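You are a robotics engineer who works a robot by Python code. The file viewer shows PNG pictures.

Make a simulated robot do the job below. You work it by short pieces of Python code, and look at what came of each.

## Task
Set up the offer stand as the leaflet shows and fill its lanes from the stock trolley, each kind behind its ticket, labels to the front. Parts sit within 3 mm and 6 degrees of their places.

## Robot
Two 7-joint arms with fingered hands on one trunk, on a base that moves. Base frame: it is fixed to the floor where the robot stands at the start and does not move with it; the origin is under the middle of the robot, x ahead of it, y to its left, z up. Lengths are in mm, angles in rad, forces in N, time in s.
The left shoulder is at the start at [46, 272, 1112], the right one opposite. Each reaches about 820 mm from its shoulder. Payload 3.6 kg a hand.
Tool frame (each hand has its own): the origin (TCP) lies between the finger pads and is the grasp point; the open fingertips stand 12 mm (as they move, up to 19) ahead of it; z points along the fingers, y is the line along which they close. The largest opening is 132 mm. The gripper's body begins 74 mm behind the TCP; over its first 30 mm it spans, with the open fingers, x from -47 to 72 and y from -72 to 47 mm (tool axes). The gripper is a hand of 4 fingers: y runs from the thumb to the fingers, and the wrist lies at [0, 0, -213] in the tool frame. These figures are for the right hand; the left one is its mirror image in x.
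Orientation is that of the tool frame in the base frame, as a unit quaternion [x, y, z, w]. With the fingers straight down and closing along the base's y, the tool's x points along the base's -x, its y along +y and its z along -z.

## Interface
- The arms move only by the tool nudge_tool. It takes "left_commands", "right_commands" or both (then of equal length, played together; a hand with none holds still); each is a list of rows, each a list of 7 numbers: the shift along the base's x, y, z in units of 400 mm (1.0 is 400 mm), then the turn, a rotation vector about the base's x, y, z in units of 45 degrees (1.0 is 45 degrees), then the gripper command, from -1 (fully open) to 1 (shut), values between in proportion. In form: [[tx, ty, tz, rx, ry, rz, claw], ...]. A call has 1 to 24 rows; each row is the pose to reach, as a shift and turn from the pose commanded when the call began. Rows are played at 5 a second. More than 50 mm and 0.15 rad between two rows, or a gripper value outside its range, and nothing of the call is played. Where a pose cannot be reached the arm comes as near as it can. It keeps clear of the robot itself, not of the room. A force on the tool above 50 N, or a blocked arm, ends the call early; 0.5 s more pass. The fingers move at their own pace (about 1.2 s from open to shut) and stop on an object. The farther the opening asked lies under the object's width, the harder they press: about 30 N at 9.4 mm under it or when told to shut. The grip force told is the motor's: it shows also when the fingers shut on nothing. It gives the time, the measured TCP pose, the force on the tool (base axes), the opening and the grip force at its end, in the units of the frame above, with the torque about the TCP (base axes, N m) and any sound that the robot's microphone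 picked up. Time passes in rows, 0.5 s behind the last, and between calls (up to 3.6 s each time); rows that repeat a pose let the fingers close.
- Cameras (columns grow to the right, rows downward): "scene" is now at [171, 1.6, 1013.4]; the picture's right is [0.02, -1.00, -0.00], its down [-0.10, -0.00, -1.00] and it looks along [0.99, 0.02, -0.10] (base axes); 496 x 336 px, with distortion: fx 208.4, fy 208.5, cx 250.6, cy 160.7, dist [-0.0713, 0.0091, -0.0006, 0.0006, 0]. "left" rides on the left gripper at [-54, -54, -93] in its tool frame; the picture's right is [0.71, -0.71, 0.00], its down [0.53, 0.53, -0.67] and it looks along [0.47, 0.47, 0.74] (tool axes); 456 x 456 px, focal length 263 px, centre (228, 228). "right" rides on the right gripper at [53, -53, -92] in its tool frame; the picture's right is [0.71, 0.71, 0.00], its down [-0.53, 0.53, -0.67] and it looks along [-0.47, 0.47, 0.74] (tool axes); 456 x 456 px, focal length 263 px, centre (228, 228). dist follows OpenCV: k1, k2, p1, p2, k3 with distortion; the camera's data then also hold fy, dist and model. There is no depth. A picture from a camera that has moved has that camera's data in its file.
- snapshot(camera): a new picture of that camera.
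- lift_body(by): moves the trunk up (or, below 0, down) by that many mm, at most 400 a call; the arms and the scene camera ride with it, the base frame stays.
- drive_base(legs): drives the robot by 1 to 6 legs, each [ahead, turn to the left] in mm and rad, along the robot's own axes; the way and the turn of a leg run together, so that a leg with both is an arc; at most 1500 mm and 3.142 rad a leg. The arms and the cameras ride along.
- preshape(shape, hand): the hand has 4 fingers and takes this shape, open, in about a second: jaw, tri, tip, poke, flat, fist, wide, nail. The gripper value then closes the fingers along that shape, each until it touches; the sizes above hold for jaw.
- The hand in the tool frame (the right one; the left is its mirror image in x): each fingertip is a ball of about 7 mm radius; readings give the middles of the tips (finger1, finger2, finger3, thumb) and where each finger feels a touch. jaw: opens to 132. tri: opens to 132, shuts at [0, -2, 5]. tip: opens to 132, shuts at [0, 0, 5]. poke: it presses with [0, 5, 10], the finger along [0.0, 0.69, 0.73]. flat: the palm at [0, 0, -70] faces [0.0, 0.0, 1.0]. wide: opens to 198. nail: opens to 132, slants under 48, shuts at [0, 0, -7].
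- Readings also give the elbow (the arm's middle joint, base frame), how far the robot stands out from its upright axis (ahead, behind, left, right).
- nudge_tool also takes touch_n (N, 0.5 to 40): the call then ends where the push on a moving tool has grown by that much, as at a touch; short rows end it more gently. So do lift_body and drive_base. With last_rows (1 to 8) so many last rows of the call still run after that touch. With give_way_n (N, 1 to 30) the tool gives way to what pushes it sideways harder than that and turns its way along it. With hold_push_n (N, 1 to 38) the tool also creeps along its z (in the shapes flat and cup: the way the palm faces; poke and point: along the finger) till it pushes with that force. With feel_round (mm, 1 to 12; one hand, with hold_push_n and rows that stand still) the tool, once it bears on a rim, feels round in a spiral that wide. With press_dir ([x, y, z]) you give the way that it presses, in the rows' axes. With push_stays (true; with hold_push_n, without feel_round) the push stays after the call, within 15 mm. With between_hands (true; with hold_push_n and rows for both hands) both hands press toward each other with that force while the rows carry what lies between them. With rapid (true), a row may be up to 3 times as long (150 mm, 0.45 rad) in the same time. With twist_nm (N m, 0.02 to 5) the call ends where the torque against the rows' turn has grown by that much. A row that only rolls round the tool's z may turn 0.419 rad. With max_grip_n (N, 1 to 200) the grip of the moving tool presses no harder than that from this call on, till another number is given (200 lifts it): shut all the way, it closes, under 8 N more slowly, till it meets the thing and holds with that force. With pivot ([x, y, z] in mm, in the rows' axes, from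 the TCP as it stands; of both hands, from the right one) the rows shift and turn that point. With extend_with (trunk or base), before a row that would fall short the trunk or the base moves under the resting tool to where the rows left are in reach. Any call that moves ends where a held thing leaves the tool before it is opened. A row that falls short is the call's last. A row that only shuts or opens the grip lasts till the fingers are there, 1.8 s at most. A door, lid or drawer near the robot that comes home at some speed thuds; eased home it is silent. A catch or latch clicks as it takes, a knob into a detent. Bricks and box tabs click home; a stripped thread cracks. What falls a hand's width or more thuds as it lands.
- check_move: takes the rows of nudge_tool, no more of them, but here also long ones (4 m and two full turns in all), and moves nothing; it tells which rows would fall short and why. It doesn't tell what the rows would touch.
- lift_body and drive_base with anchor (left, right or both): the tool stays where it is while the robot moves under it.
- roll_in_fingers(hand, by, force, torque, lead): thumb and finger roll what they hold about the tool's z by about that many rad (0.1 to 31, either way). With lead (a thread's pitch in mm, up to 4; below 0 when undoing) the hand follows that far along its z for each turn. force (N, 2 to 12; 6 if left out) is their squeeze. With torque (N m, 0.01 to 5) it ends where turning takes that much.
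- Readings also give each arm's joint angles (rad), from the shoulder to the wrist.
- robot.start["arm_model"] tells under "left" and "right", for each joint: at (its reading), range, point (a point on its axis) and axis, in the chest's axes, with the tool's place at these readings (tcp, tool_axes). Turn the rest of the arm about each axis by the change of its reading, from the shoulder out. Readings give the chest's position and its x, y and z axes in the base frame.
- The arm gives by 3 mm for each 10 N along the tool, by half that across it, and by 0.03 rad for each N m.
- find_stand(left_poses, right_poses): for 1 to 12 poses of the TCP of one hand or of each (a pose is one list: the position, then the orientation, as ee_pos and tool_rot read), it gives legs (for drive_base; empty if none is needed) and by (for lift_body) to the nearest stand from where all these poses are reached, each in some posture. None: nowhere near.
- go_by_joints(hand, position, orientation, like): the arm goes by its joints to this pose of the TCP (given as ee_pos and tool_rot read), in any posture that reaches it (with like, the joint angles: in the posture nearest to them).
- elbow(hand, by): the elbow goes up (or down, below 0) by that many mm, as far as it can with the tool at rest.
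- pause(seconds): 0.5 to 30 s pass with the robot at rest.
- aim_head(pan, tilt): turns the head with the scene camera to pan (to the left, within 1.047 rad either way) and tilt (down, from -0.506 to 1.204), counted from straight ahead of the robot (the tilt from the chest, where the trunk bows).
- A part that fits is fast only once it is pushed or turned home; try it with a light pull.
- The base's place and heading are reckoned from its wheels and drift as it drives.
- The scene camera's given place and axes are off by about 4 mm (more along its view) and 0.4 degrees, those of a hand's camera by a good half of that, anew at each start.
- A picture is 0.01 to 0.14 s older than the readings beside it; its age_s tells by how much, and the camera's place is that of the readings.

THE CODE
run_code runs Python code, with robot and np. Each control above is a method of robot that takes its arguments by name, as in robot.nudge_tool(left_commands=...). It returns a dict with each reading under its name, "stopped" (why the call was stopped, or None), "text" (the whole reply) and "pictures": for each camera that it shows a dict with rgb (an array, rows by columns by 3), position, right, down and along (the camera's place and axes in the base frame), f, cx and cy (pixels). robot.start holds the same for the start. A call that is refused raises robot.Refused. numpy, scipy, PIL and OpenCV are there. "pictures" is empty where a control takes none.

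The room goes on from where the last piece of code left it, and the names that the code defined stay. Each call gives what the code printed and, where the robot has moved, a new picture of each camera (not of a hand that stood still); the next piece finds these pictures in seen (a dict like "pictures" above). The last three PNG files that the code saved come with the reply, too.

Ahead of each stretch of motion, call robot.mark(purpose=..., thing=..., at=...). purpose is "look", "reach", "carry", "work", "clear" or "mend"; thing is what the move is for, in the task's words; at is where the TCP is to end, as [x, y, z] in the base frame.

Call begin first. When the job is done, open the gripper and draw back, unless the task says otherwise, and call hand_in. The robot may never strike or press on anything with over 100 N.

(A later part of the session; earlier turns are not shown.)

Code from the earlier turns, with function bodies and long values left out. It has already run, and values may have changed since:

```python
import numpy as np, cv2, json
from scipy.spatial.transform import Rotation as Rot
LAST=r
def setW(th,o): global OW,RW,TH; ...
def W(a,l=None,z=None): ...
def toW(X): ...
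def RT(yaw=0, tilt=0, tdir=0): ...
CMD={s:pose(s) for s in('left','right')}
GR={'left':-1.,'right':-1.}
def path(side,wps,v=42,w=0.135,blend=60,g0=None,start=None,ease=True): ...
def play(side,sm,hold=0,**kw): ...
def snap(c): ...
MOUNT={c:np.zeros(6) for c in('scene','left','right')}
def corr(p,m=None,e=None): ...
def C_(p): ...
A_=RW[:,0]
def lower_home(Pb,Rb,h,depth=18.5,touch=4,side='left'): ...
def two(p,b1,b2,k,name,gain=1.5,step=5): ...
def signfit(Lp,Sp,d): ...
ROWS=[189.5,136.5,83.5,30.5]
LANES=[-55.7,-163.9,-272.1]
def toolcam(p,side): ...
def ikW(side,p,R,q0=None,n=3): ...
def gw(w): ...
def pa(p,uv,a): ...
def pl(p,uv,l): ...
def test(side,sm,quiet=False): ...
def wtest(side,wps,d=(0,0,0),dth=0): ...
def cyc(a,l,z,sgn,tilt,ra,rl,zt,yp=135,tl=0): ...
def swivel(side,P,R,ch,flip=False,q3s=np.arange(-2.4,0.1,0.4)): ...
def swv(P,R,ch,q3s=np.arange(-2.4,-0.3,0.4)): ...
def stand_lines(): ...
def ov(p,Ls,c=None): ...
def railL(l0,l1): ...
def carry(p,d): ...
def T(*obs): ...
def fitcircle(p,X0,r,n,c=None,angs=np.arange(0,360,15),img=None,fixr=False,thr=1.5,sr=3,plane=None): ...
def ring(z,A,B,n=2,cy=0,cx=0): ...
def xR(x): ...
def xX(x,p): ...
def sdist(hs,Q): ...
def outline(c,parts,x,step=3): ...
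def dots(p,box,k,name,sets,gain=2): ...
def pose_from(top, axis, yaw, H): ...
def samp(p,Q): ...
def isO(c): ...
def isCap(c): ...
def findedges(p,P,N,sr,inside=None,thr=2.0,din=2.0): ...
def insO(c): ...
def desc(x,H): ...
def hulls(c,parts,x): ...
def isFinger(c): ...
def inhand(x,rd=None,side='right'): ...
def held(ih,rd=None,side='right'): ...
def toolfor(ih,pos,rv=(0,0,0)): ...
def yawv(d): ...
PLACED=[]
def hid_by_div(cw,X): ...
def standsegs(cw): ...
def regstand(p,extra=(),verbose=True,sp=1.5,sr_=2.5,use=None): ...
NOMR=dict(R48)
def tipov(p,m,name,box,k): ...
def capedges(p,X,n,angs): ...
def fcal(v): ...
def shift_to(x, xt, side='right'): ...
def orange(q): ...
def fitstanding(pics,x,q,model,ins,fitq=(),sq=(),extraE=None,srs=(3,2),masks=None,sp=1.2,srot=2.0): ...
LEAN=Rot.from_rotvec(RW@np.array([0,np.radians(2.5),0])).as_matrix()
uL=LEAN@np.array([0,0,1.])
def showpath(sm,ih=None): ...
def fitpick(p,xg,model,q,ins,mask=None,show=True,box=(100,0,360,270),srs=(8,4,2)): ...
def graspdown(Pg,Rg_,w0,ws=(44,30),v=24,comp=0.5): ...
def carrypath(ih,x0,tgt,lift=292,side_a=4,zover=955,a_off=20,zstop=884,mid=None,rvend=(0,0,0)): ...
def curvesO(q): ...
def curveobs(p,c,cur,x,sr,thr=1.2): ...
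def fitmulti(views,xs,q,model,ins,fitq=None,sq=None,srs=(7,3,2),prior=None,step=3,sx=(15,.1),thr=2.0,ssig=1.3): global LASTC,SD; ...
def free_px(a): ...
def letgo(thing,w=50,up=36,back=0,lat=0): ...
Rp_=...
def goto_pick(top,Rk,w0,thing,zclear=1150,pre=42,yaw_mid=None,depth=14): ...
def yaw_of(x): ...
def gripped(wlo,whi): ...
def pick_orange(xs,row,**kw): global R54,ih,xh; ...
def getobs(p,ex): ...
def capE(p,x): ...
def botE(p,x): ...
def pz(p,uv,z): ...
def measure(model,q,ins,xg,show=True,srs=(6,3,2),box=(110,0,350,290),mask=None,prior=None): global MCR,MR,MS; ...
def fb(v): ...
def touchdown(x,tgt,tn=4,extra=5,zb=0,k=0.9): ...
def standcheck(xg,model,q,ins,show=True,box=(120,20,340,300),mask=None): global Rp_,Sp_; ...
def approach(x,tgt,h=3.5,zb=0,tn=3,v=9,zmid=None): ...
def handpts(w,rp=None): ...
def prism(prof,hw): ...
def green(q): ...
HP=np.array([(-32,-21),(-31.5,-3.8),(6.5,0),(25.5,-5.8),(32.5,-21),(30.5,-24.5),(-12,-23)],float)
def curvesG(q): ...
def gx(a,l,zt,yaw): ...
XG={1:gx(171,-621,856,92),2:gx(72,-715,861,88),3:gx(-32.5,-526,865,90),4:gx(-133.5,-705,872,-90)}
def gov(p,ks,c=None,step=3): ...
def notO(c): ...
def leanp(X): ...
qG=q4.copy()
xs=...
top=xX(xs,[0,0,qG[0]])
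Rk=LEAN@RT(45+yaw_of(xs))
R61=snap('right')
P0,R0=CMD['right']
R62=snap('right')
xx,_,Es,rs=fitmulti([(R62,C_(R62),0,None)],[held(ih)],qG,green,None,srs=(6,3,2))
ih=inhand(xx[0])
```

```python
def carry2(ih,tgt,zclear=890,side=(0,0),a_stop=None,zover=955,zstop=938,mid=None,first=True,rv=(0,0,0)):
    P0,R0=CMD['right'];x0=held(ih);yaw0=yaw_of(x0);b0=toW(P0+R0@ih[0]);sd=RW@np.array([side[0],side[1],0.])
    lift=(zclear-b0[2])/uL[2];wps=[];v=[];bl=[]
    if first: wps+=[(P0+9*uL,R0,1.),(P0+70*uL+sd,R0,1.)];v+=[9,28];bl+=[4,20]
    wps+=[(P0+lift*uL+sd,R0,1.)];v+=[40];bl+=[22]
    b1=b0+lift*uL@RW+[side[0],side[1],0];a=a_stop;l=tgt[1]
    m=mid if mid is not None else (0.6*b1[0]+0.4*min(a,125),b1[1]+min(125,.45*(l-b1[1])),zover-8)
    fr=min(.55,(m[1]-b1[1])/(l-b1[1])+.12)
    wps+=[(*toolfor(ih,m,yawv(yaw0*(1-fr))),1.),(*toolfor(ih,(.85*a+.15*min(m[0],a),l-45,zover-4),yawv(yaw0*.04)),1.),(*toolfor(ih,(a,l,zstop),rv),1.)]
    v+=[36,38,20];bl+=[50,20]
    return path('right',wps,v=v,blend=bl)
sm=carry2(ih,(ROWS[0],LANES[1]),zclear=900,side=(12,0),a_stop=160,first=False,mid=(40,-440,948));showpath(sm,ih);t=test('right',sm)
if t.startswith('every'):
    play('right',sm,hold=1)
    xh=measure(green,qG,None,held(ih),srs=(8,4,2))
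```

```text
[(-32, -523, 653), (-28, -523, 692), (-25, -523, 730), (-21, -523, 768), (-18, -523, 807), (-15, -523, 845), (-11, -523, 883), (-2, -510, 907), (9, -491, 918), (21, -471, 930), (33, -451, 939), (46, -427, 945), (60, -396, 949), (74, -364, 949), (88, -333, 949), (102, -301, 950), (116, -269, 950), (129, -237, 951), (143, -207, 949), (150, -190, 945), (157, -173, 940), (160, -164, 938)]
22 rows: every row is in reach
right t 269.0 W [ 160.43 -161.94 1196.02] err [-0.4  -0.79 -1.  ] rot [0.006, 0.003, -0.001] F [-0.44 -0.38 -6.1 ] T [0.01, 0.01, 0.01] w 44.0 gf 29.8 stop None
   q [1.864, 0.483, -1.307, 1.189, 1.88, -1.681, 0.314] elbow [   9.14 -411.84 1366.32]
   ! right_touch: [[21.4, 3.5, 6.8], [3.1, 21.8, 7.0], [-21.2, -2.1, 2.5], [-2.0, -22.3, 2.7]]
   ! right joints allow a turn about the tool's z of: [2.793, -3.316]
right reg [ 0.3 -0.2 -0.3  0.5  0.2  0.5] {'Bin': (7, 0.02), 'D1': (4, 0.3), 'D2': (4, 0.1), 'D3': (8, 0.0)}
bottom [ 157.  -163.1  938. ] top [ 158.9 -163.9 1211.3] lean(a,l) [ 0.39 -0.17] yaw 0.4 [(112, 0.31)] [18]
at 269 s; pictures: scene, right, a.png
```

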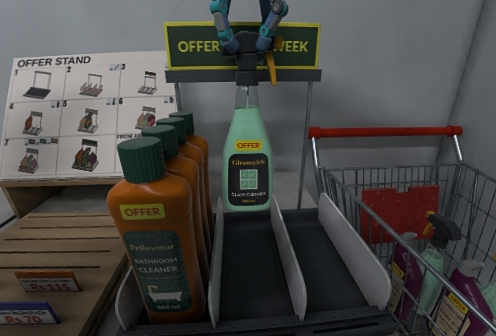

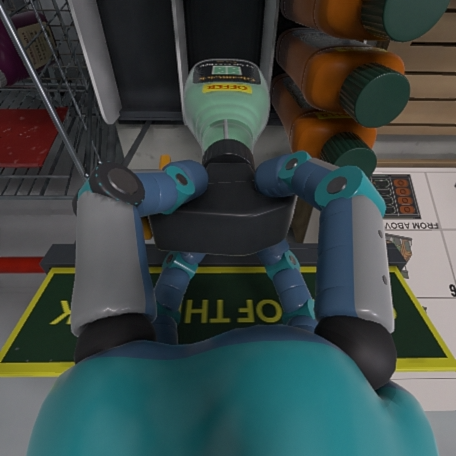

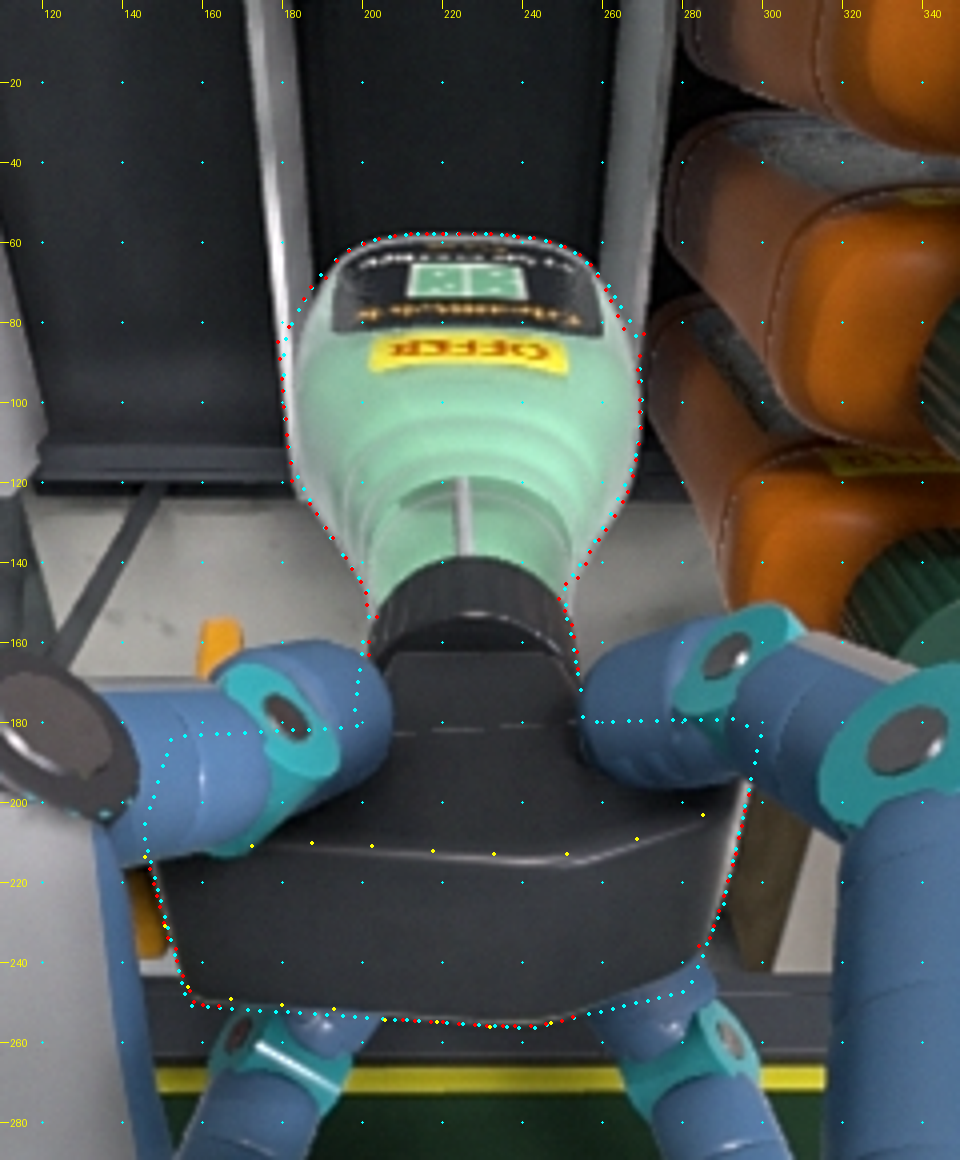

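```python
qG[5]=21.5
xh=measure(green,qG,None,xh,srs=(3,2),show=False);ih=inhand(xh)
def descend(x,tgt,rv=(0,0,0),a_mid=None,z_mid=880,h=3.5,tn=2.5,v=20):
    a_mid=tgt[0] if a_mid is None else a_mid;g=GR['right']
    Pa,Ra=shift_to(x,[x[0]+.15*(a_mid-x[0]),tgt[1],x[2]-12,*(np.array(rv)*.3)]);Pm,Rm=shift_to(x,[a_mid,tgt[1],z_mid,*rv]);P,R=shift_to(x,[tgt[0],tgt[1],853.5+h,*rv])
    Pn=P+[0,0,min(10,(z_mid-853.5-h)*.5)]
    s1=path('right',[(Pa,Ra,g),(Pm,Rm,g)],v=v,blend=8);s2=path('right',[(Pn,R,g),(P,R,g)],v=6,blend=3,start=(Pm,Rm),ease=False)
    t=test('right',s1+s2,True)
    if not t.startswith('every'): print(t);return False
    return play('right',s1) and play('right',s2,hold=1,touch_n=tn)
RVL=(0,-0.028,0)
descend(xh,(ROWS[0],LANES[1]),rv=RVL,a_mid=183)
xh=measure(green,qG,None,held(ih),srs=(4,2))
```

```text
right reg [ 0.3 -0.2 -0.3  0.4  0.2  0.4] {'Bin': (7, -0.09), 'D1': (4, 0.3), 'D2': (4, 0.15), 'D3': (8, 0.04)}
bottom [ 157.8 -163.   938. ] top [ 158.9 -163.8 1211.3] lean(a,l) [ 0.22 -0.17] yaw 0.6 [(112, 0.31)] [18]
right t 270.5 W [ 177.25 -161.09 1139.42] err [-0.56  0.19  0.41] rot [-0.002, 0.009, -0.005] F [ 0.1  -0.66 -6.1 ] T [0.03, 0.01, 0.04] w 44.0 gf 29.6 stop None
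   q [1.775, 0.45, -1.347, 1.19, 1.787, -1.592, 0.316] elbow [  14.25 -406.26 1338.52]
   ! right_touch: [[22.2, 3.0, 7.0], [3.1, 22.0, 6.8], [-21.4, -1.7, 2.7], [-1.5, -21.6, 2.9]]
   ! right joints allow a turn about the tool's z of: [2.793, -3.316]
right t 272.2 W [ 184.21 -163.29 1117.82] err [-0.1  -2.01  1.81] rot [-0.001, 0.008, -0.005] F [-0.03 -0.09 -5.6 ] T [0.01, -0.03, -0.01] w 43.8 gf 30.4 stop None
   q [1.752, 0.438, -1.381, 1.176, 1.778, -1.552, 0.3] elbow [  16.3  -405.15 1326.42]
   ! right_touch: [[22.0, 2.6, 7.5], [3.0, 21.7, 7.1], [-21.5, -2.8, 4.1], [-2.6, -21.7, 2.7]]
   ! right joints allow a turn about the tool's z of: [2.793, -3.316]
right reg [-0.5  0.9 -0.1 -0.6 -0.4 -0.5] {'Bin': (7, 0.0), 'D1': (4, 0.23), 'D2': (4, 0.22), 'D3': (6, 0.11)}
bottom [ 188.4 -165.1  857.3] top [ 183.2 -164.2 1130.7] lean(a,l) [-1.08  0.2 ] yaw 0.0 [(99, 0.48)] [16]
at 272 s; pictures: scene, right, a.png
```

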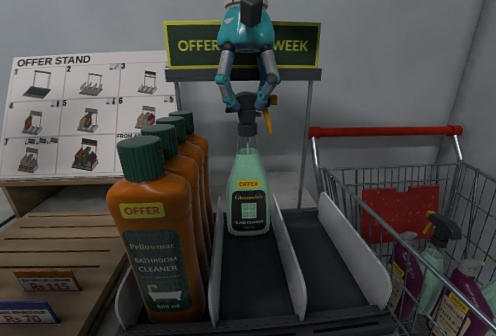

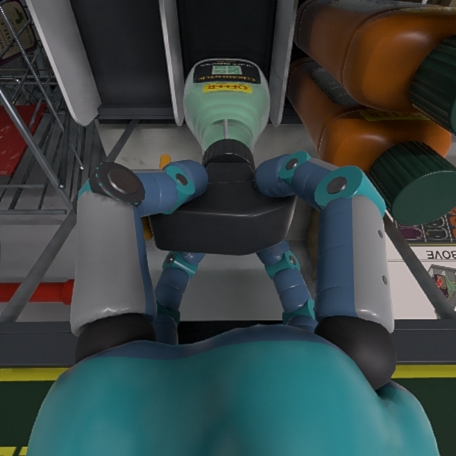

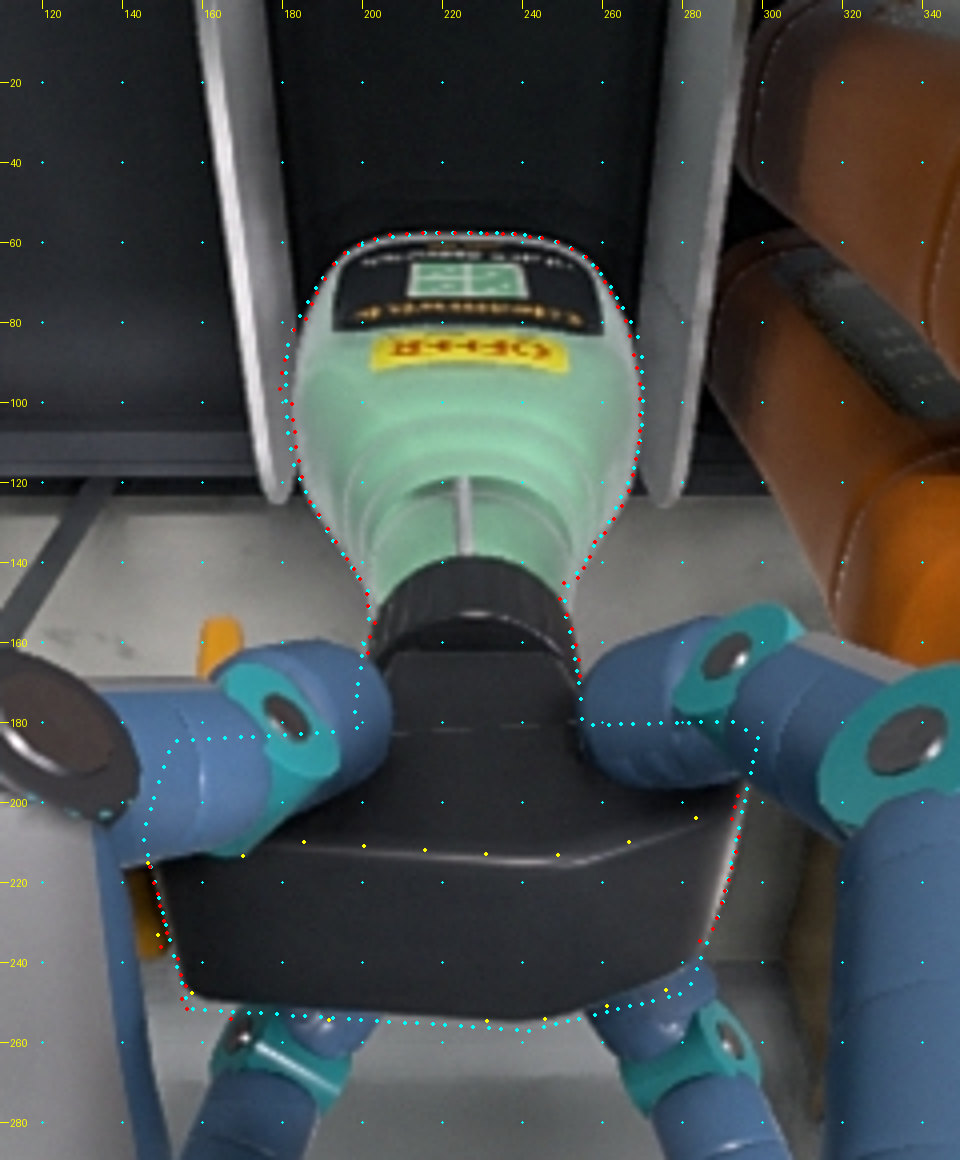

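```python
ih=inhand(xh)
P,R=CMD['right'];R2=Rot.from_rotvec(RW@np.array([0,-0.005,0])).as_matrix()@R;d=RW@np.array([-0.2,1.0,0])
sm=[(P+d-[0,0,z],R2,1.) for z in np.arange(1,10.5,1.6)]
ok=play('right',sm,touch_n=4.5)
xt_=measure(green,qG,None,held(ih),srs=(4,2))
```

```text
right t 273.5 W [ 186.01 -162.31 1114.92] err [0. 0. 0.] rot [0.0, 0.0, 0.0] F [-0.06 -0.51 -2.1 ] T [0.02, 0.1, -0.03] w 43.8 gf 30.4 stop stopped in row 4 (right hand): the force on the tool changed by as much as was asked; the commanded pose now lies on the row's line, as far along as the tool got
   q [1.751, 0.435, -1.381, 1.178, 1.772, -1.548, 0.305] elbow [  16.53 -407.02 1324.52]
   ! right_touch: [[21.4, 2.4, 6.9], [2.7, 21.4, 6.8], [-21.2, -1.7, 2.6], [-1.9, -21.7, 2.8]]
   ! right joints allow a turn about the tool's z of: [2.793, -3.316]
   ! stopped in row 4 (right hand): the force on the tool changed by as much as was asked; the commanded pose now lies on the row's line, as far along as the tool got
right reg [-0.7  0.2 -0.5  0.1 -0.7 -0.4] {'Bin': (7, 0.01), 'D1': (4, 0.25), 'D2': (4, 0.2), 'D3': (6, 0.2)}
bottom [ 188.4 -162.6  853.6] top [ 184.5 -163.4 1127. ] lean(a,l) [-0.81 -0.16] yaw -0.6 [(115, 0.46)] [17]
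at 274 s; pictures: scene, a.png
```

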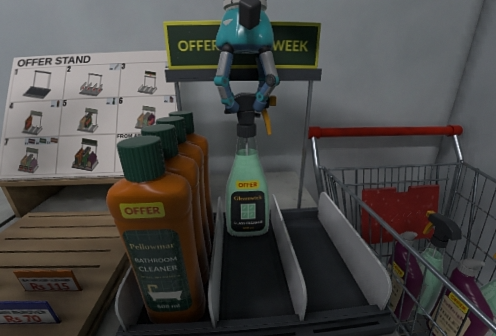

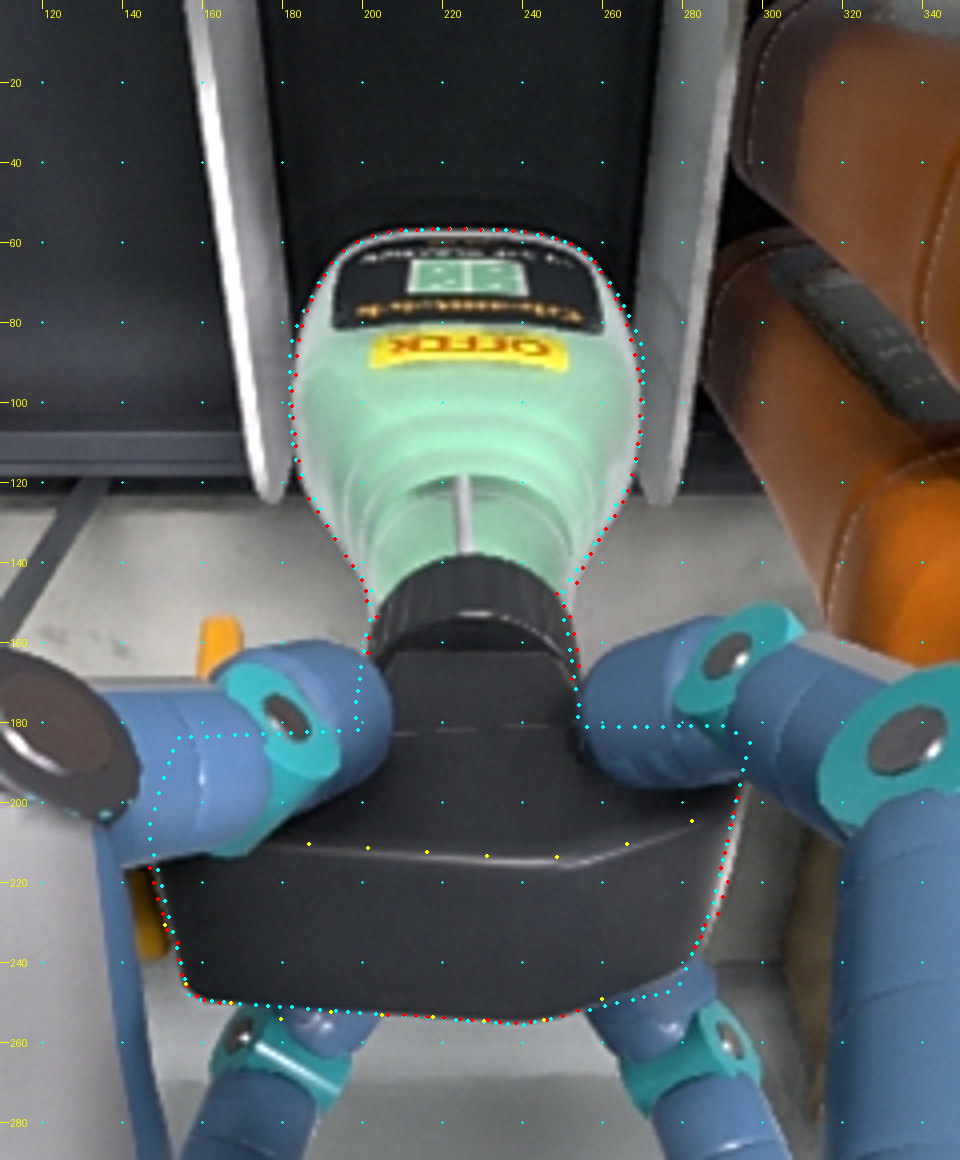

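```python
P,R=CMD['right'];g=gw(57)
robot.mark(purpose="clear",thing="green spray bottle",at=(P+RW@np.array([-12,0,38.])).tolist())
play('right',[(P,R,gw(48)),(P,R,g),(P,R,g)]+[(P+RW@np.array(d,float),R,g) for d in [(-.5,0,6),(-1,0,16),(-2,0,25),(-12,0,38)]])
g1=standcheck(xt_,green,qG,None);R63=Rp_
xx,_,Es,rs=fitmulti([(R63,regstand(R63,[(green(qG),g1)]),0,None)],[g1],qG,green,None,srs=(3,2));print('free',desc(xx[0],qG[0]))
```

```text
right t 276.1 W [ 170.54 -160.34 1153.62] err [-3.47  1.97  0.7 ] rot [-0.004, -0.002, 0.002] F [-0.95 -0.63  0.7 ] T [0.03, 0.02, -0.06] w 56.9 gf 0.0 stop None
   q [1.801, 0.468, -1.339, 1.218, 1.803, -1.607, 0.337] elbow [  14.45 -409.8  1343.02]
   ! right joints allow a turn about the tool's z of: [3.142, -3.316]
right reg [ 1.4  0.5  0.1 -0.5  1.1  0.5] {'Bin': (7, -0.02), 'D1': (5, 0.4), 'D2': (5, 0.1), 'D3': (6, -0.01)}
STANDING bottom [ 188.6 -163.5  853.1] top [ 189.6 -163.2 1126.5] lean(a,l) [0.21 0.07] yaw 0.6 [(134, 0.48)]
right reg [ 1.4  0.5  0.1 -0.5  1.1  0.5] {'Bin': (7, -0.02), 'D1': (5, 0.4), 'D2': (5, 0.1), 'D3': (6, -0.01)}
free bottom [ 188.6 -163.4  851.9] top [ 190.9 -163.5 1125.3] lean(a,l) [ 0.47 -0.01] yaw 0.4
at 276 s; pictures: scene, right, b.png
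```

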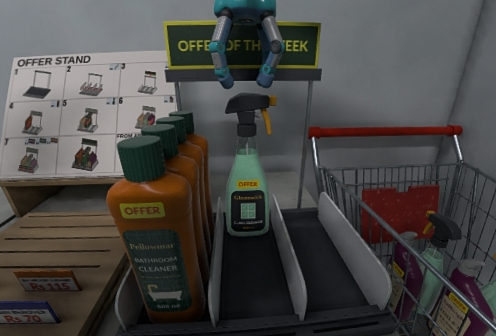

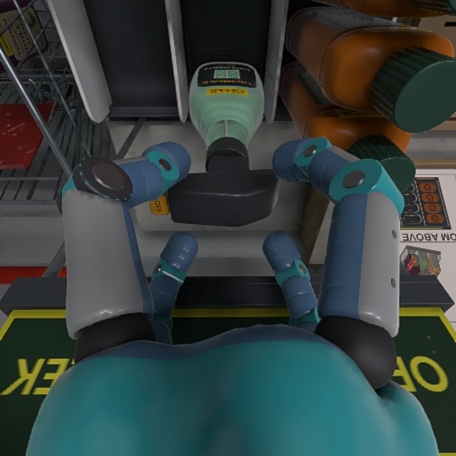

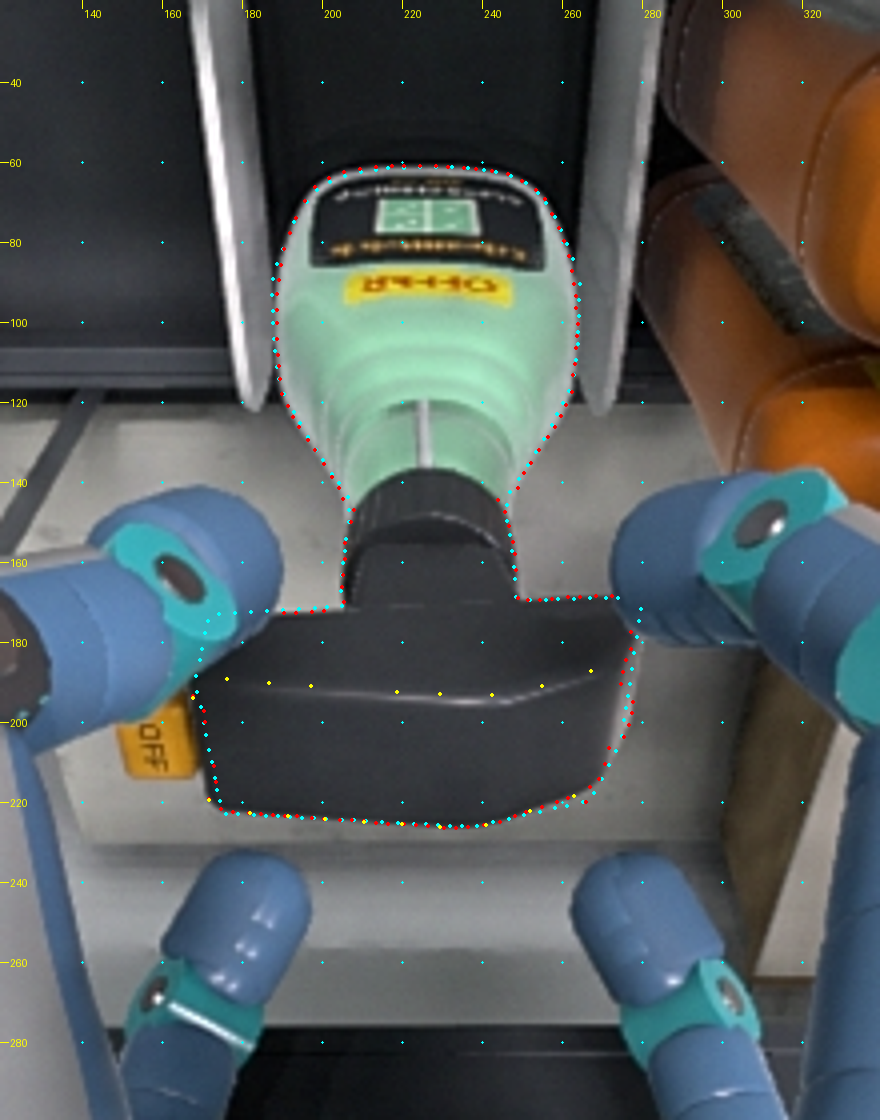

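```python
qG[5]=22.3;qG[2]=24.5;g1[0]=189.4
PLACED.append((green(qG),g1.copy()))
xs=XG[1];top=xX(xs,[0,0,qG[0]]);Rk=LEAN@RT(45+yaw_of(xs))
if goto_pick(top,Rk,64,'green spray bottle',zclear=1165,pre=36,depth=10):
    R64=snap('right');xs=fitpick(R64,xs,green,qG,None,srs=(5,3,2))
```

```text
[(163, -178, 1156), (143, -210, 1162), (137, -246, 1159), (140, -283, 1150), (143, -321, 1141), (146, -358, 1133), (148, -395, 1124), (152, -432, 1114), (155, -467, 1101), (159, -502, 1084), (164, -537, 1064), (169, -570, 1041), (174, -598, 1015), (176, -616, 984), (175, -622, 948), (173, -622, 912), (173, -622, 894)]
17 rows: every row is in reach
right t 280.7 W [ 170.62 -620.11  893.62] err [-2.07  1.54  0.1 ] rot [0.001, 0.0, -0.004] F [ 0.63 -0.32  0.1 ] T [0.01, 0.03, 0.05] w 63.7 gf 0.1 stop None
   q [1.047, 1.136, -1.333, 1.155, 1.628, -1.244, -2.171] elbow [ -89.14 -651.17 1210.12]
   ! right joints allow a turn about the tool's z of: [5.236, -0.698]
bottom [ 153.8 -617.3  584.5] top [ 169.3 -619.5  857.4] lean(a,l) [ 3.26 -0.45] yaw 89.8 [(110, 0.4)] [0.2 0.2 0.4 0.1 0.1 0.4]
at 281 s; pictures: scene, right, a.png
```

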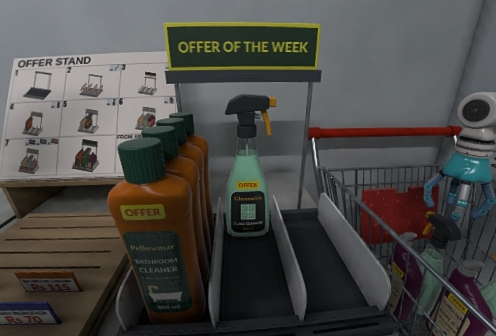

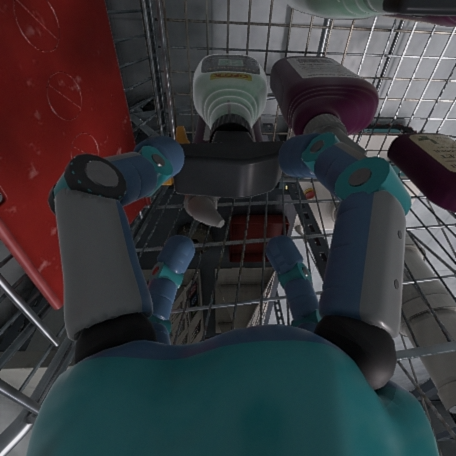

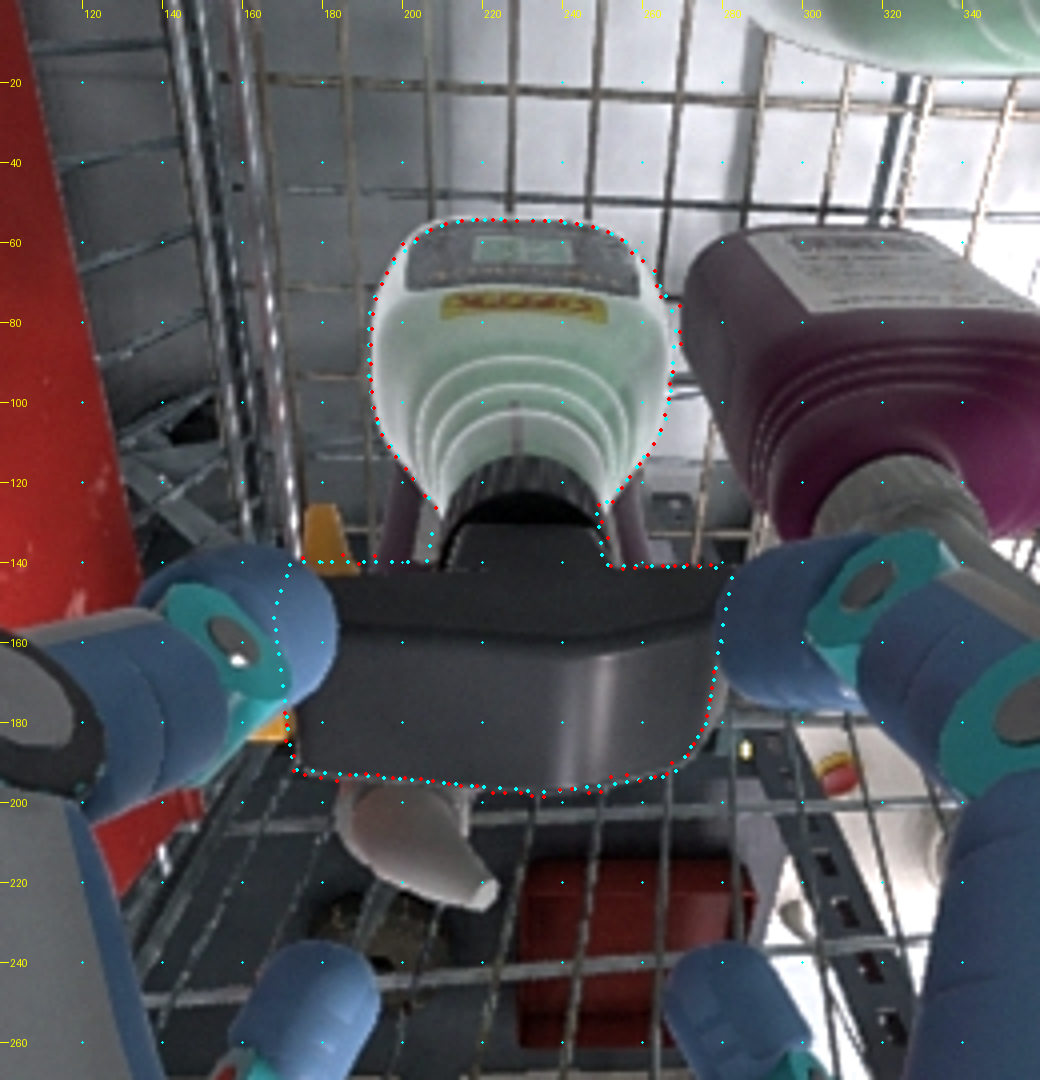

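```python
def pick_green(xs,row,a_stop,**kw):
    global ih,xh,R65
    top=xX(xs,[0,0,qG[0]]);Rk=LEAN@RT(45+yaw_of(xs))
    graspdown(top-9.0*uL,Rk,64,ws=(48,34))
    R65=snap('right');xx,_,Es,rs=fitmulti([(R65,C_(R65),0,None)],[xs],qG,green,None,srs=(6,3,2));print(desc(xx[0],qG[0]),rs);ih=inhand(xx[0]);print(ih[0])
    if not gripped(38,50): print('grip?');return
    sm=carry2(ih,(ROWS[row],LANES[1]),a_stop=a_stop,**kw);showpath(sm,ih);t=test('right',sm)
    if t.startswith('every'):
        robot.mark(purpose="carry",thing="green spray bottle",at=W(ROWS[row],LANES[1],1114).tolist())
        play('right',sm,hold=1)
        xh=measure(green,qG,None,held(ih),srs=(10,5,3,2))
pick_green(xs,1,120,zclear=870,side=(8,0),mid=(150,-480,935))
```

```text
right t 283.4 W [ 167.2  -619.29  847.22] err [-2.78  0.93 -1.2 ] rot [0.007, 0.005, 0.008] F [-0.73  0.03 -0.2 ] T [0.1, 0.07, 0.01] w 43.7 gf 29.7 stop None
   q [0.981, 1.059, -1.332, 1.065, 1.611, -1.18, -2.183] elbow [ -83.78 -639.78 1184.52]
   ! right_touch: [[23.2, 2.9, 7.6], [3.2, 22.5, 7.0], [-22.5, -3.0, 6.5], [-2.0, -22.4, 3.0]]
   ! right joints allow a turn about the tool's z of: [5.236, -0.698]
[[25.2, 0.4, 2.6], [0.2, 23.8, 2.7], [-23.5, -0.6, 3.0], [0.1, -24.1, 3.0]]
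bottom [ 153.8 -616.2  583.3] top [ 169.6 -619.8  856.2] lean(a,l) [ 3.33 -0.77] yaw 90.0 [(111, 0.35)]
[ -0.58   1.3  264.24]
[(158, -619, 589), (161, -619, 607), (166, -619, 635), (169, -619, 666), (171, -619, 706), (173, -619, 746), (175, -619, 786), (176, -619, 825), (177, -615, 865), (173, -592, 882), (167, -563, 896), (162, -535, 909), (156, -507, 921), (152, -478, 931), (146, -441, 937), (142, -403, 940), (137, -366, 942), (133, -328, 944), (129, -291, 946), (125, -253, 948), (121, -215, 950), (120, -193, 946), (120, -173, 941), (120, -164, 938)]
24 rows: every row is in reach
right t 290.3 W [ 118.65 -161.16 1201.92] err [-1.76  0.83 -0.32] rot [0.004, -0.008, 0.006] F [-0.25 -0.76 -4.7 ] T [0.04, 0.02, 0.01] w 43.9 gf 30.1 stop None
   q [1.909, 0.545, -1.33, 1.382, 1.941, -1.658, 0.456] elbow [  -0.43 -422.89 1383.02]
   ! right_touch: [[22.3, 2.4, 8.3], [3.1, 22.7, 6.5], [-21.4, -3.4, 7.6], [-1.3, -22.0, 2.8]]
   ! right joints allow a turn about the tool's z of: [2.967, -3.491]
right reg [ 0.3  0.8 -0.  -0.8  0.2 -0. ] {'Bin': (7, -0.0), 'D1': (4, 0.3), 'D2': (4, -0.0), 'D3': (10, 0.1)}
bottom [ 112.5 -162.6  933.8] top [ 116.5 -163.  1207.1] lean(a,l) [ 0.83 -0.08] yaw -0.1 [(108, 0.42)] [17]
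at 290 s; pictures: scene, right, a.png
```

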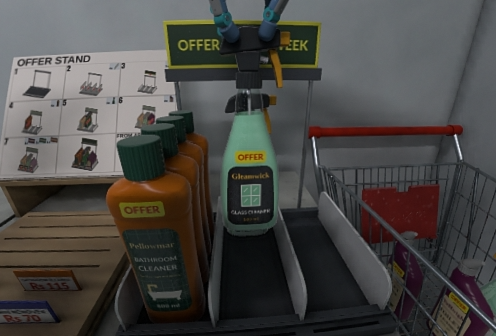

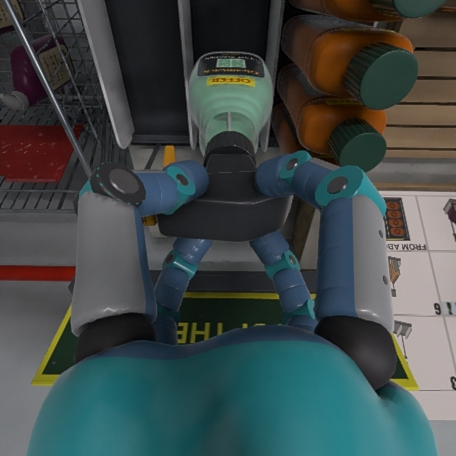

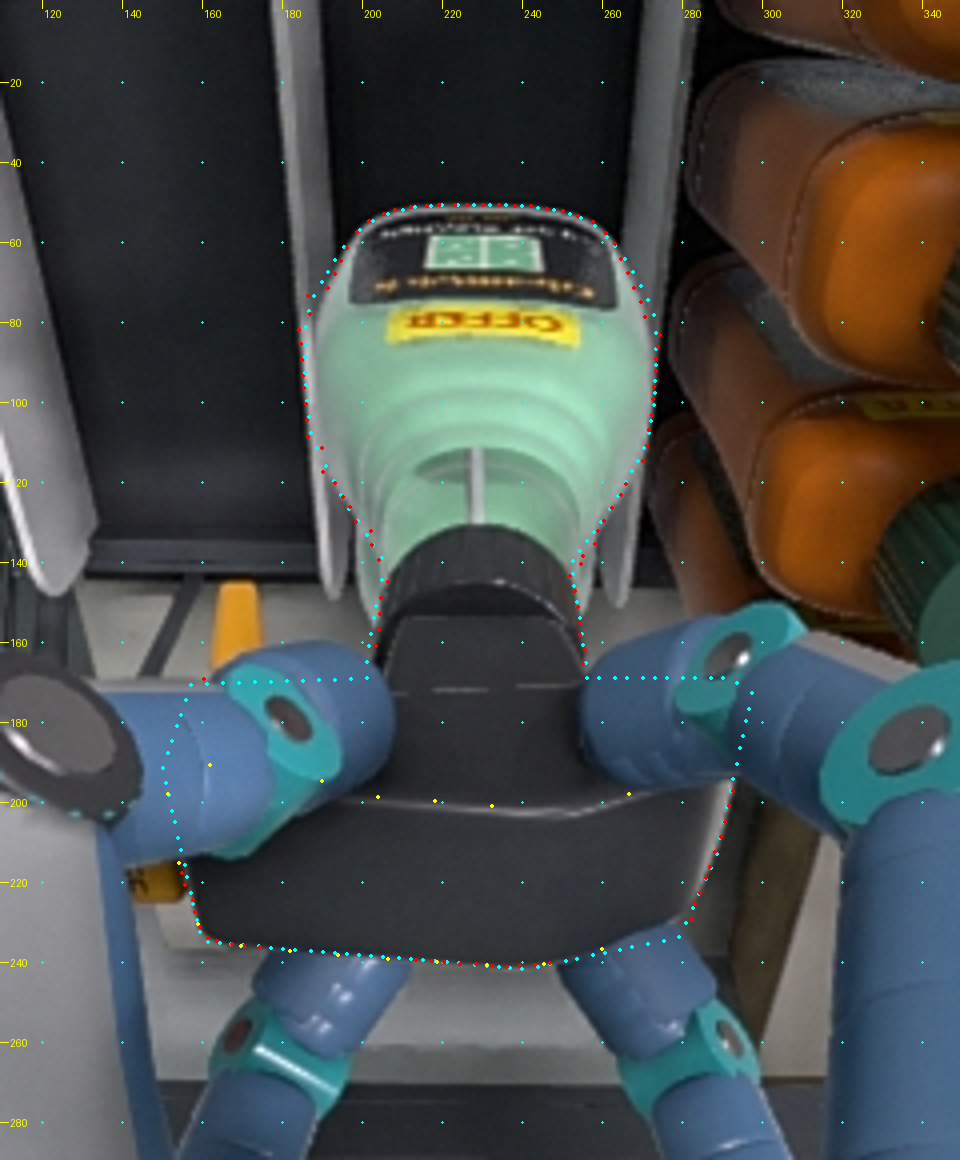

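```python
ih=inhand(xh);print(ih[0])
descend(xh,(ROWS[1]-0.5,LANES[1]),a_mid=129)
xh=measure(green,qG,None,held(ih),srs=(5,3,2));print(inhand(xh)[0])
```

```text
[  4.66  -4.57 268.14]
right t 291.6 W [ 128.27 -162.66 1147.32] err [-4.75  0.23 -1.21] rot [-0.0, -0.002, 0.002] F [ 0.29 -0.73 -4.7 ] T [-0.01, -0.05, -0.02] w 43.4 gf 30.0 stop None
   q [1.834, 0.531, -1.389, 1.417, 1.873, -1.56, 0.456] elbow [  10.2  -423.88 1357.32]
   ! right_touch: [[22.2, 2.7, 8.2], [2.5, 21.2, 6.8], [-21.5, -2.4, 7.0], [-1.7, -22.3, 2.7]]
   ! right joints allow a turn about the tool's z of: [2.967, -3.491]
right t 293.3 W [ 137.24 -161.32 1123.92] err [-2.77  1.57 -1.61] rot [-0.0, -0.002, 0.002] F [ 0.6  -0.09 -5.6 ] T [0.04, 0.02, 0.0] w 43.4 gf 30.0 stop None
   q [1.798, 0.511, -1.405, 1.401, 1.838, -1.532, 0.445] elbow [  14.69 -425.58 1345.02]
   ! right_touch: [[24.0, 3.8, 7.4], [2.6, 22.5, 7.0], [-20.1, -2.6, 6.9], [-2.0, -21.8, 3.6]]
   ! right joints allow a turn about the tool's z of: [2.618, -3.491]
right reg [ 0.6  0.2  0.  -0.2  0.5  0.4] {'Bin': (6, 0.05), 'D1': (4, 0.26), 'D2': (4, 0.12), 'D3': (9, -0.02)}
bottom [ 133.2 -161.7  852.9] top [ 139.3 -163.8 1126.2] lean(a,l) [ 1.28 -0.43] yaw -1.1 [(107, 0.36)] [18]
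[  6.55  -2.96 270.98]
at 293 s; pictures: scene, right, a.png
```

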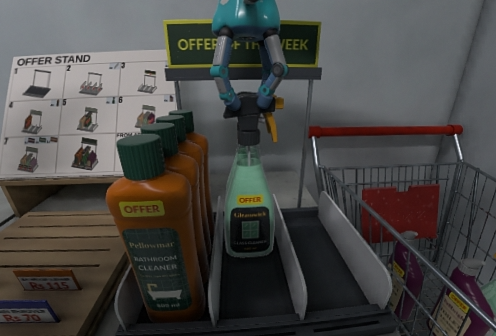

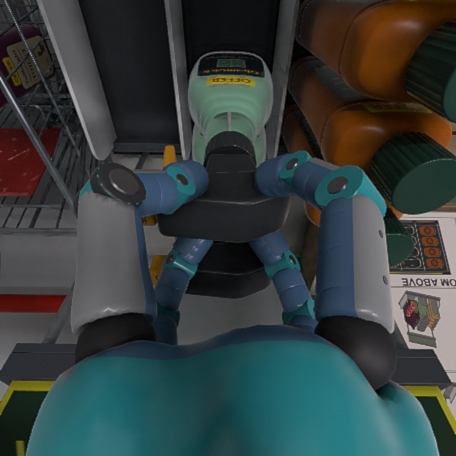

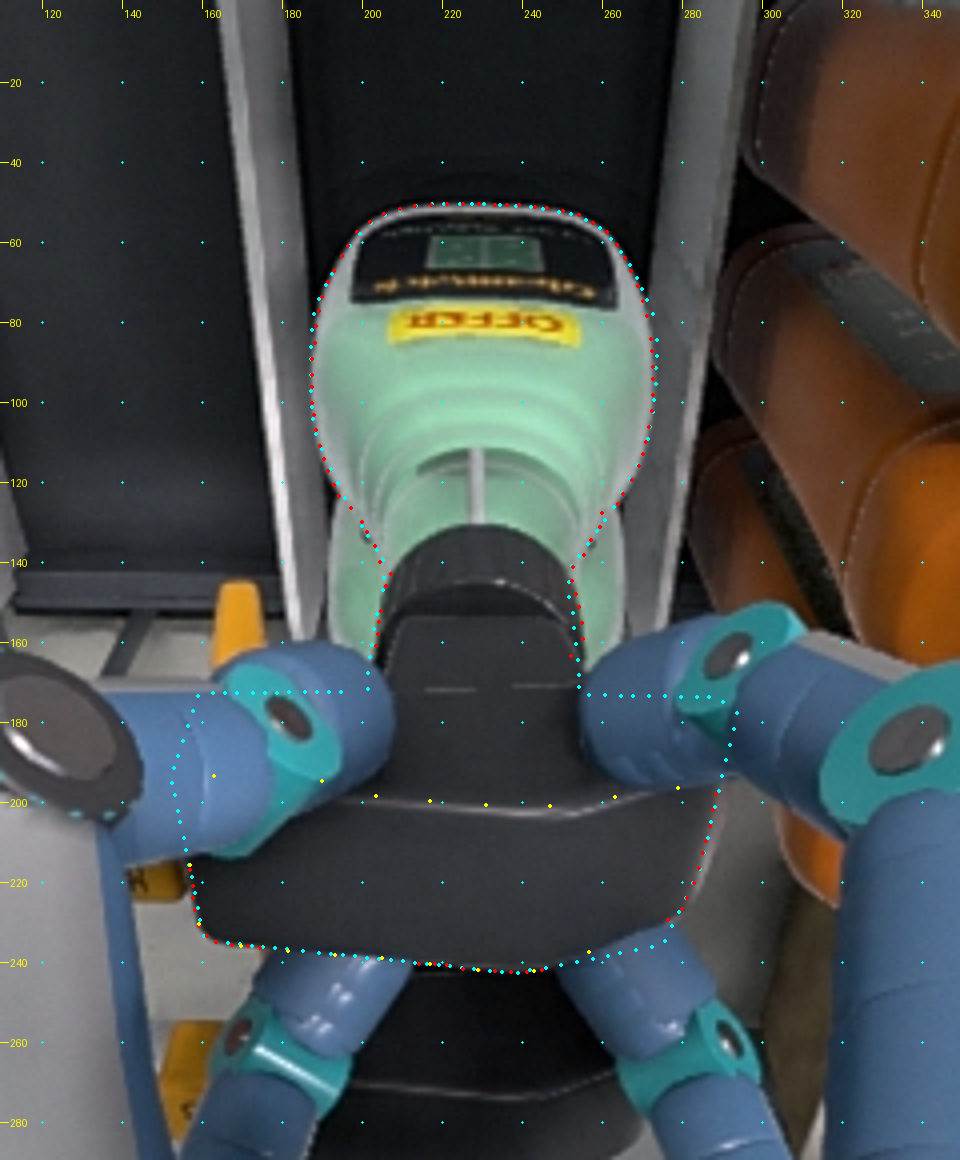

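```python
def toolpose_from(c):
    cn=corr(NOMR,MOUNT['right']);Rc=np.c_[c['right'],c['down'],c['along']]@np.c_[cn['right'],cn['down'],cn['along']].T
    return c['position']-Rc@cn['position'],Rc
def touchprior(c,q,zb,kind):
    P,R=toolpose_from(c);tc=np.array(LAST['right_touch'])
    def pr(X):
        x=X[0];Tb=(P+tc@R.T-W(x[:3]))@xR(x)
        if kind=='flat': return np.array([Tb[:,0].mean()/.25])
        return (Tb[:,:2].mean(0)-zb)/.3
    return pr
def measureG(xg,show=True,srs=(5,3,2)):
    global MR,MS,MCR
    MR=snap('right');MS=snap('scene');MCR=regstand(MR,[(green(qG),xg)])
    xx,_,Es,rs=fitmulti([(MR,MCR,0,None)],[xg],qG,green,None,srs=srs,prior=touchprior(MCR,qG,0,'flat'));x=xx[0]
    print(desc(x,qG[0]),rs,'tool',toW(toolpose_from(MCR)[0]))
    if show: dots(MR,(110,0,350,290),4,'a.png',[(outline(MCR,green(qG),x)[0],'cyan'),(Es[0],'red')]+[(c[3],'yellow') for c in LASTC],gain=1.6)
    return x
xh=measureG(xh)
```

```text
right reg [ 0.6  0.2  0.1 -0.2  0.5  0.4] {'Bin': (6, 0.01), 'D1': (3, 0.28), 'D2': (4, 0.1), 'D3': (9, -0.02)}
bottom [ 133.  -162.2  855.6] top [ 136.4 -162.8 1128.9] lean(a,l) [ 0.72 -0.14] yaw -1.4 [(103, 0.41)] tool [ 136.43 -162.02 1124.33]
at 293 s; pictures: a.png
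```

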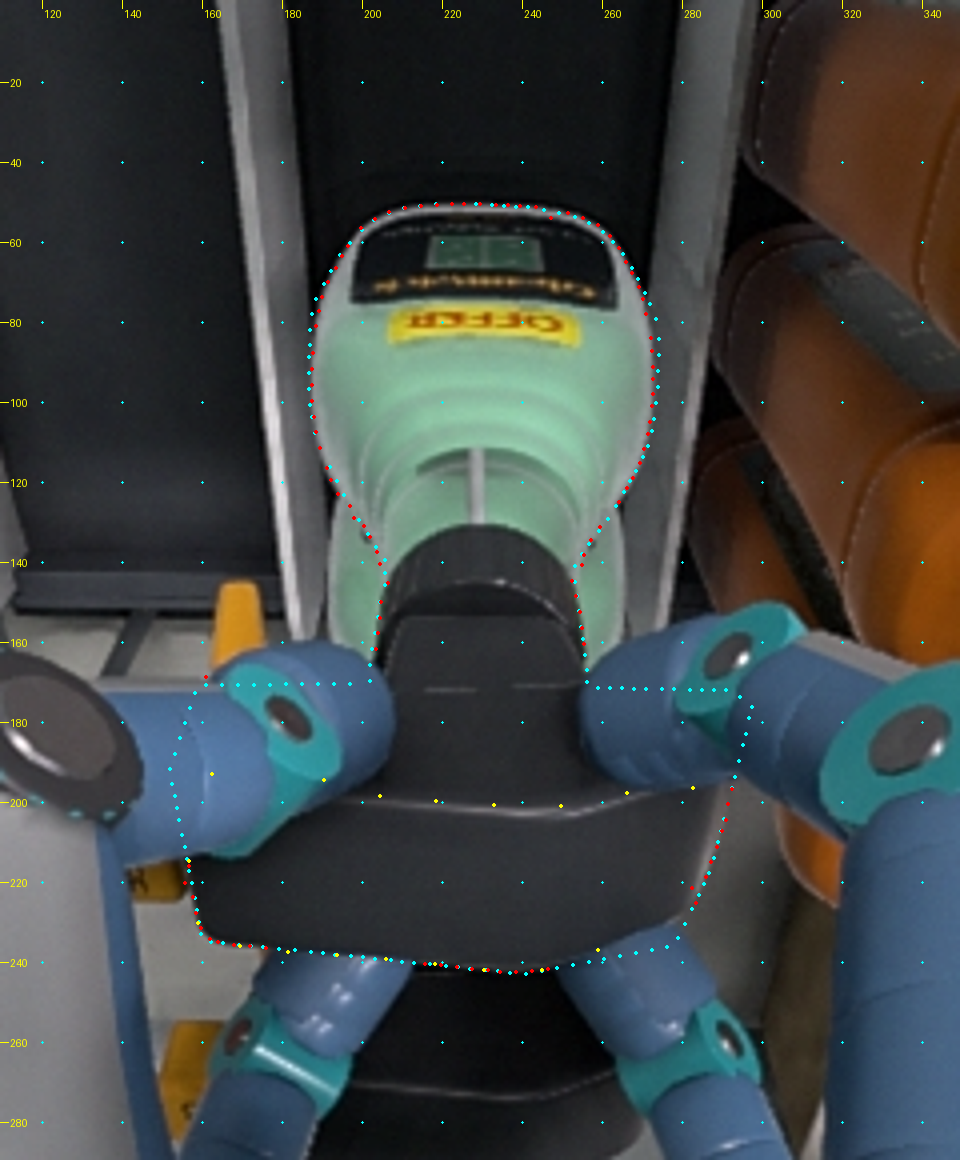

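```python
def adjust(x,tgt,h=2.5,k=1.0,rv=(0,0,0)):
    xt=np.array([tgt[0],tgt[1],853.5+h,*rv]);xt=x+k*(xt-x)
    P,R=shift_to(x,xt);g=GR['right']
    return play('right',path('right',[(P,R,g)],v=3,w=.008,ease=False),hold=1,touch_n=2.5)
ih=inhand(xh)
adjust(xh,(ROWS[1],LANES[1]),h=2.8,k=.9)
xh=measureG(held(ih),show=False)
```

```text
right t 294.8 W [ 138.04 -162.74 1125.82] err [-2.08  1.09 -0.4 ] rot [0.004, -0.006, -0.002] F [ 0.09 -0.03 -6.4 ] T [-0.01, -0.03, -0.02] w 43.4 gf 29.8 stop None
   q [1.801, 0.518, -1.403, 1.415, 1.826, -1.529, 0.436] elbow [  13.4  -424.1  1344.52]
   ! right_touch: [[22.4, 3.6, 7.9], [2.7, 21.4, 7.1], [-21.3, -3.3, 7.1], [-2.1, -22.2, 3.7]]
   ! right joints allow a turn about the tool's z of: [2.967, -3.316]
right reg [-0.1  0.3  0.1 -0.3 -0.1 -0.1] {'Bin': (7, -0.0), 'D1': (4, 0.05), 'D2': (4, 0.2), 'D3': (8, -0.05)}
bottom [ 137.8 -163.7  857.9] top [ 137.4 -164.1 1131.3] lean(a,l) [-0.09 -0.09] yaw -0.4 [(108, 0.42)] tool [ 137.27 -163.25 1126.84]
at 295 s; pictures: scene
```

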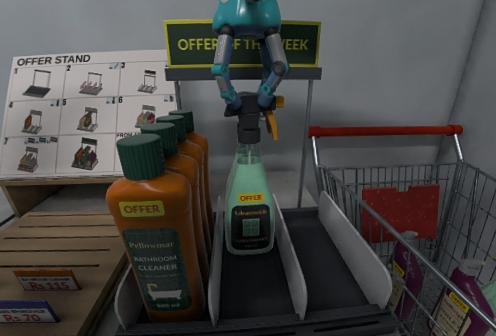

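```python
ih=inhand(xh)
def finish_green(row,w=51):
    global xt_
    if touchdown(xh,(ROWS[row],LANES[1]),tn=4.5):
        xt_=measureG(held(ih),show=False)
        if np.hypot(xt_[0]-ROWS[row],xt_[1]-LANES[1])<1.9:
            letgo('green spray bottle',w=w,back=0,up=36)
            return standcheck(xt_,green,qG,None)
g2=finish_green(1);R66=Rp_
```

```text
right t 296.1 W [ 136.24 -163.09 1123.62] err [0. 0. 0.] rot [0.0, 0.0, 0.0] F [ 0.73  0.29 -3.3 ] T [0.01, 0.01, -0.03] w 43.4 gf 29.9 stop stopped in row 4 (right hand): the force on the tool changed by as much as was asked; the commanded pose now lies on the row's line, as far along as the tool got
   q [1.796, 0.518, -1.405, 1.422, 1.822, -1.525, 0.442] elbow [  13.93 -423.75 1343.42]
   ! right_touch: [[21.9, 2.6, 8.0], [3.3, 22.8, 7.0], [-21.4, -2.7, 7.5], [-1.8, -22.4, 3.2]]
   ! right joints allow a turn about the tool's z of: [2.618, -3.491]
   ! stopped in row 4 (right hand): the force on the tool changed by as much as was asked; the commanded pose now lies on the row's line, as far along as the tool got
right reg [-0.2 -0.3 -0.6  0.6 -0.3  0.1] {'Bin': (7, -0.0), 'D1': (4, 0.3), 'D2': (4, 0.21), 'D3': (8, 0.11)}
bottom [ 136.8 -163.4  854.7] top [ 136.  -163.4 1128.1] lean(a,l) [-0.16 -0.  ] yaw -0.3 [(105, 0.54)] tool [ 135.86 -162.61 1123.72]
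right t 298.4 W [ 135.92 -162.46 1158.12] err [-0.32  0.63 -1.5 ] rot [0.001, 0.002, 0.0] F [-0.41 -0.29  0.3 ] T [-0.02, 0.05, 0.01] w 49.5 gf 0.1 stop None
   q [1.843, 0.527, -1.363, 1.384, 1.859, -1.59, 0.421] elbow [  10.58 -423.06 1357.72]
   ! right joints allow a turn about the tool's z of: [2.967, -3.316]
right reg [-0.5  0.6 -0.1 -0.5 -0.5 -0.4] {'Bin': (6, 0.05), 'D1': (4, 0.2), 'D2': (4, 0.3), 'D3': (8, 0.09)}
STANDING bottom [ 136.8 -164.   853.2] top [ 137.9 -163.1 1126.6] lean(a,l) [0.22 0.18] yaw 2.7 [(114, 0.44)]
at 298 s; pictures: scene, right, b.png
```

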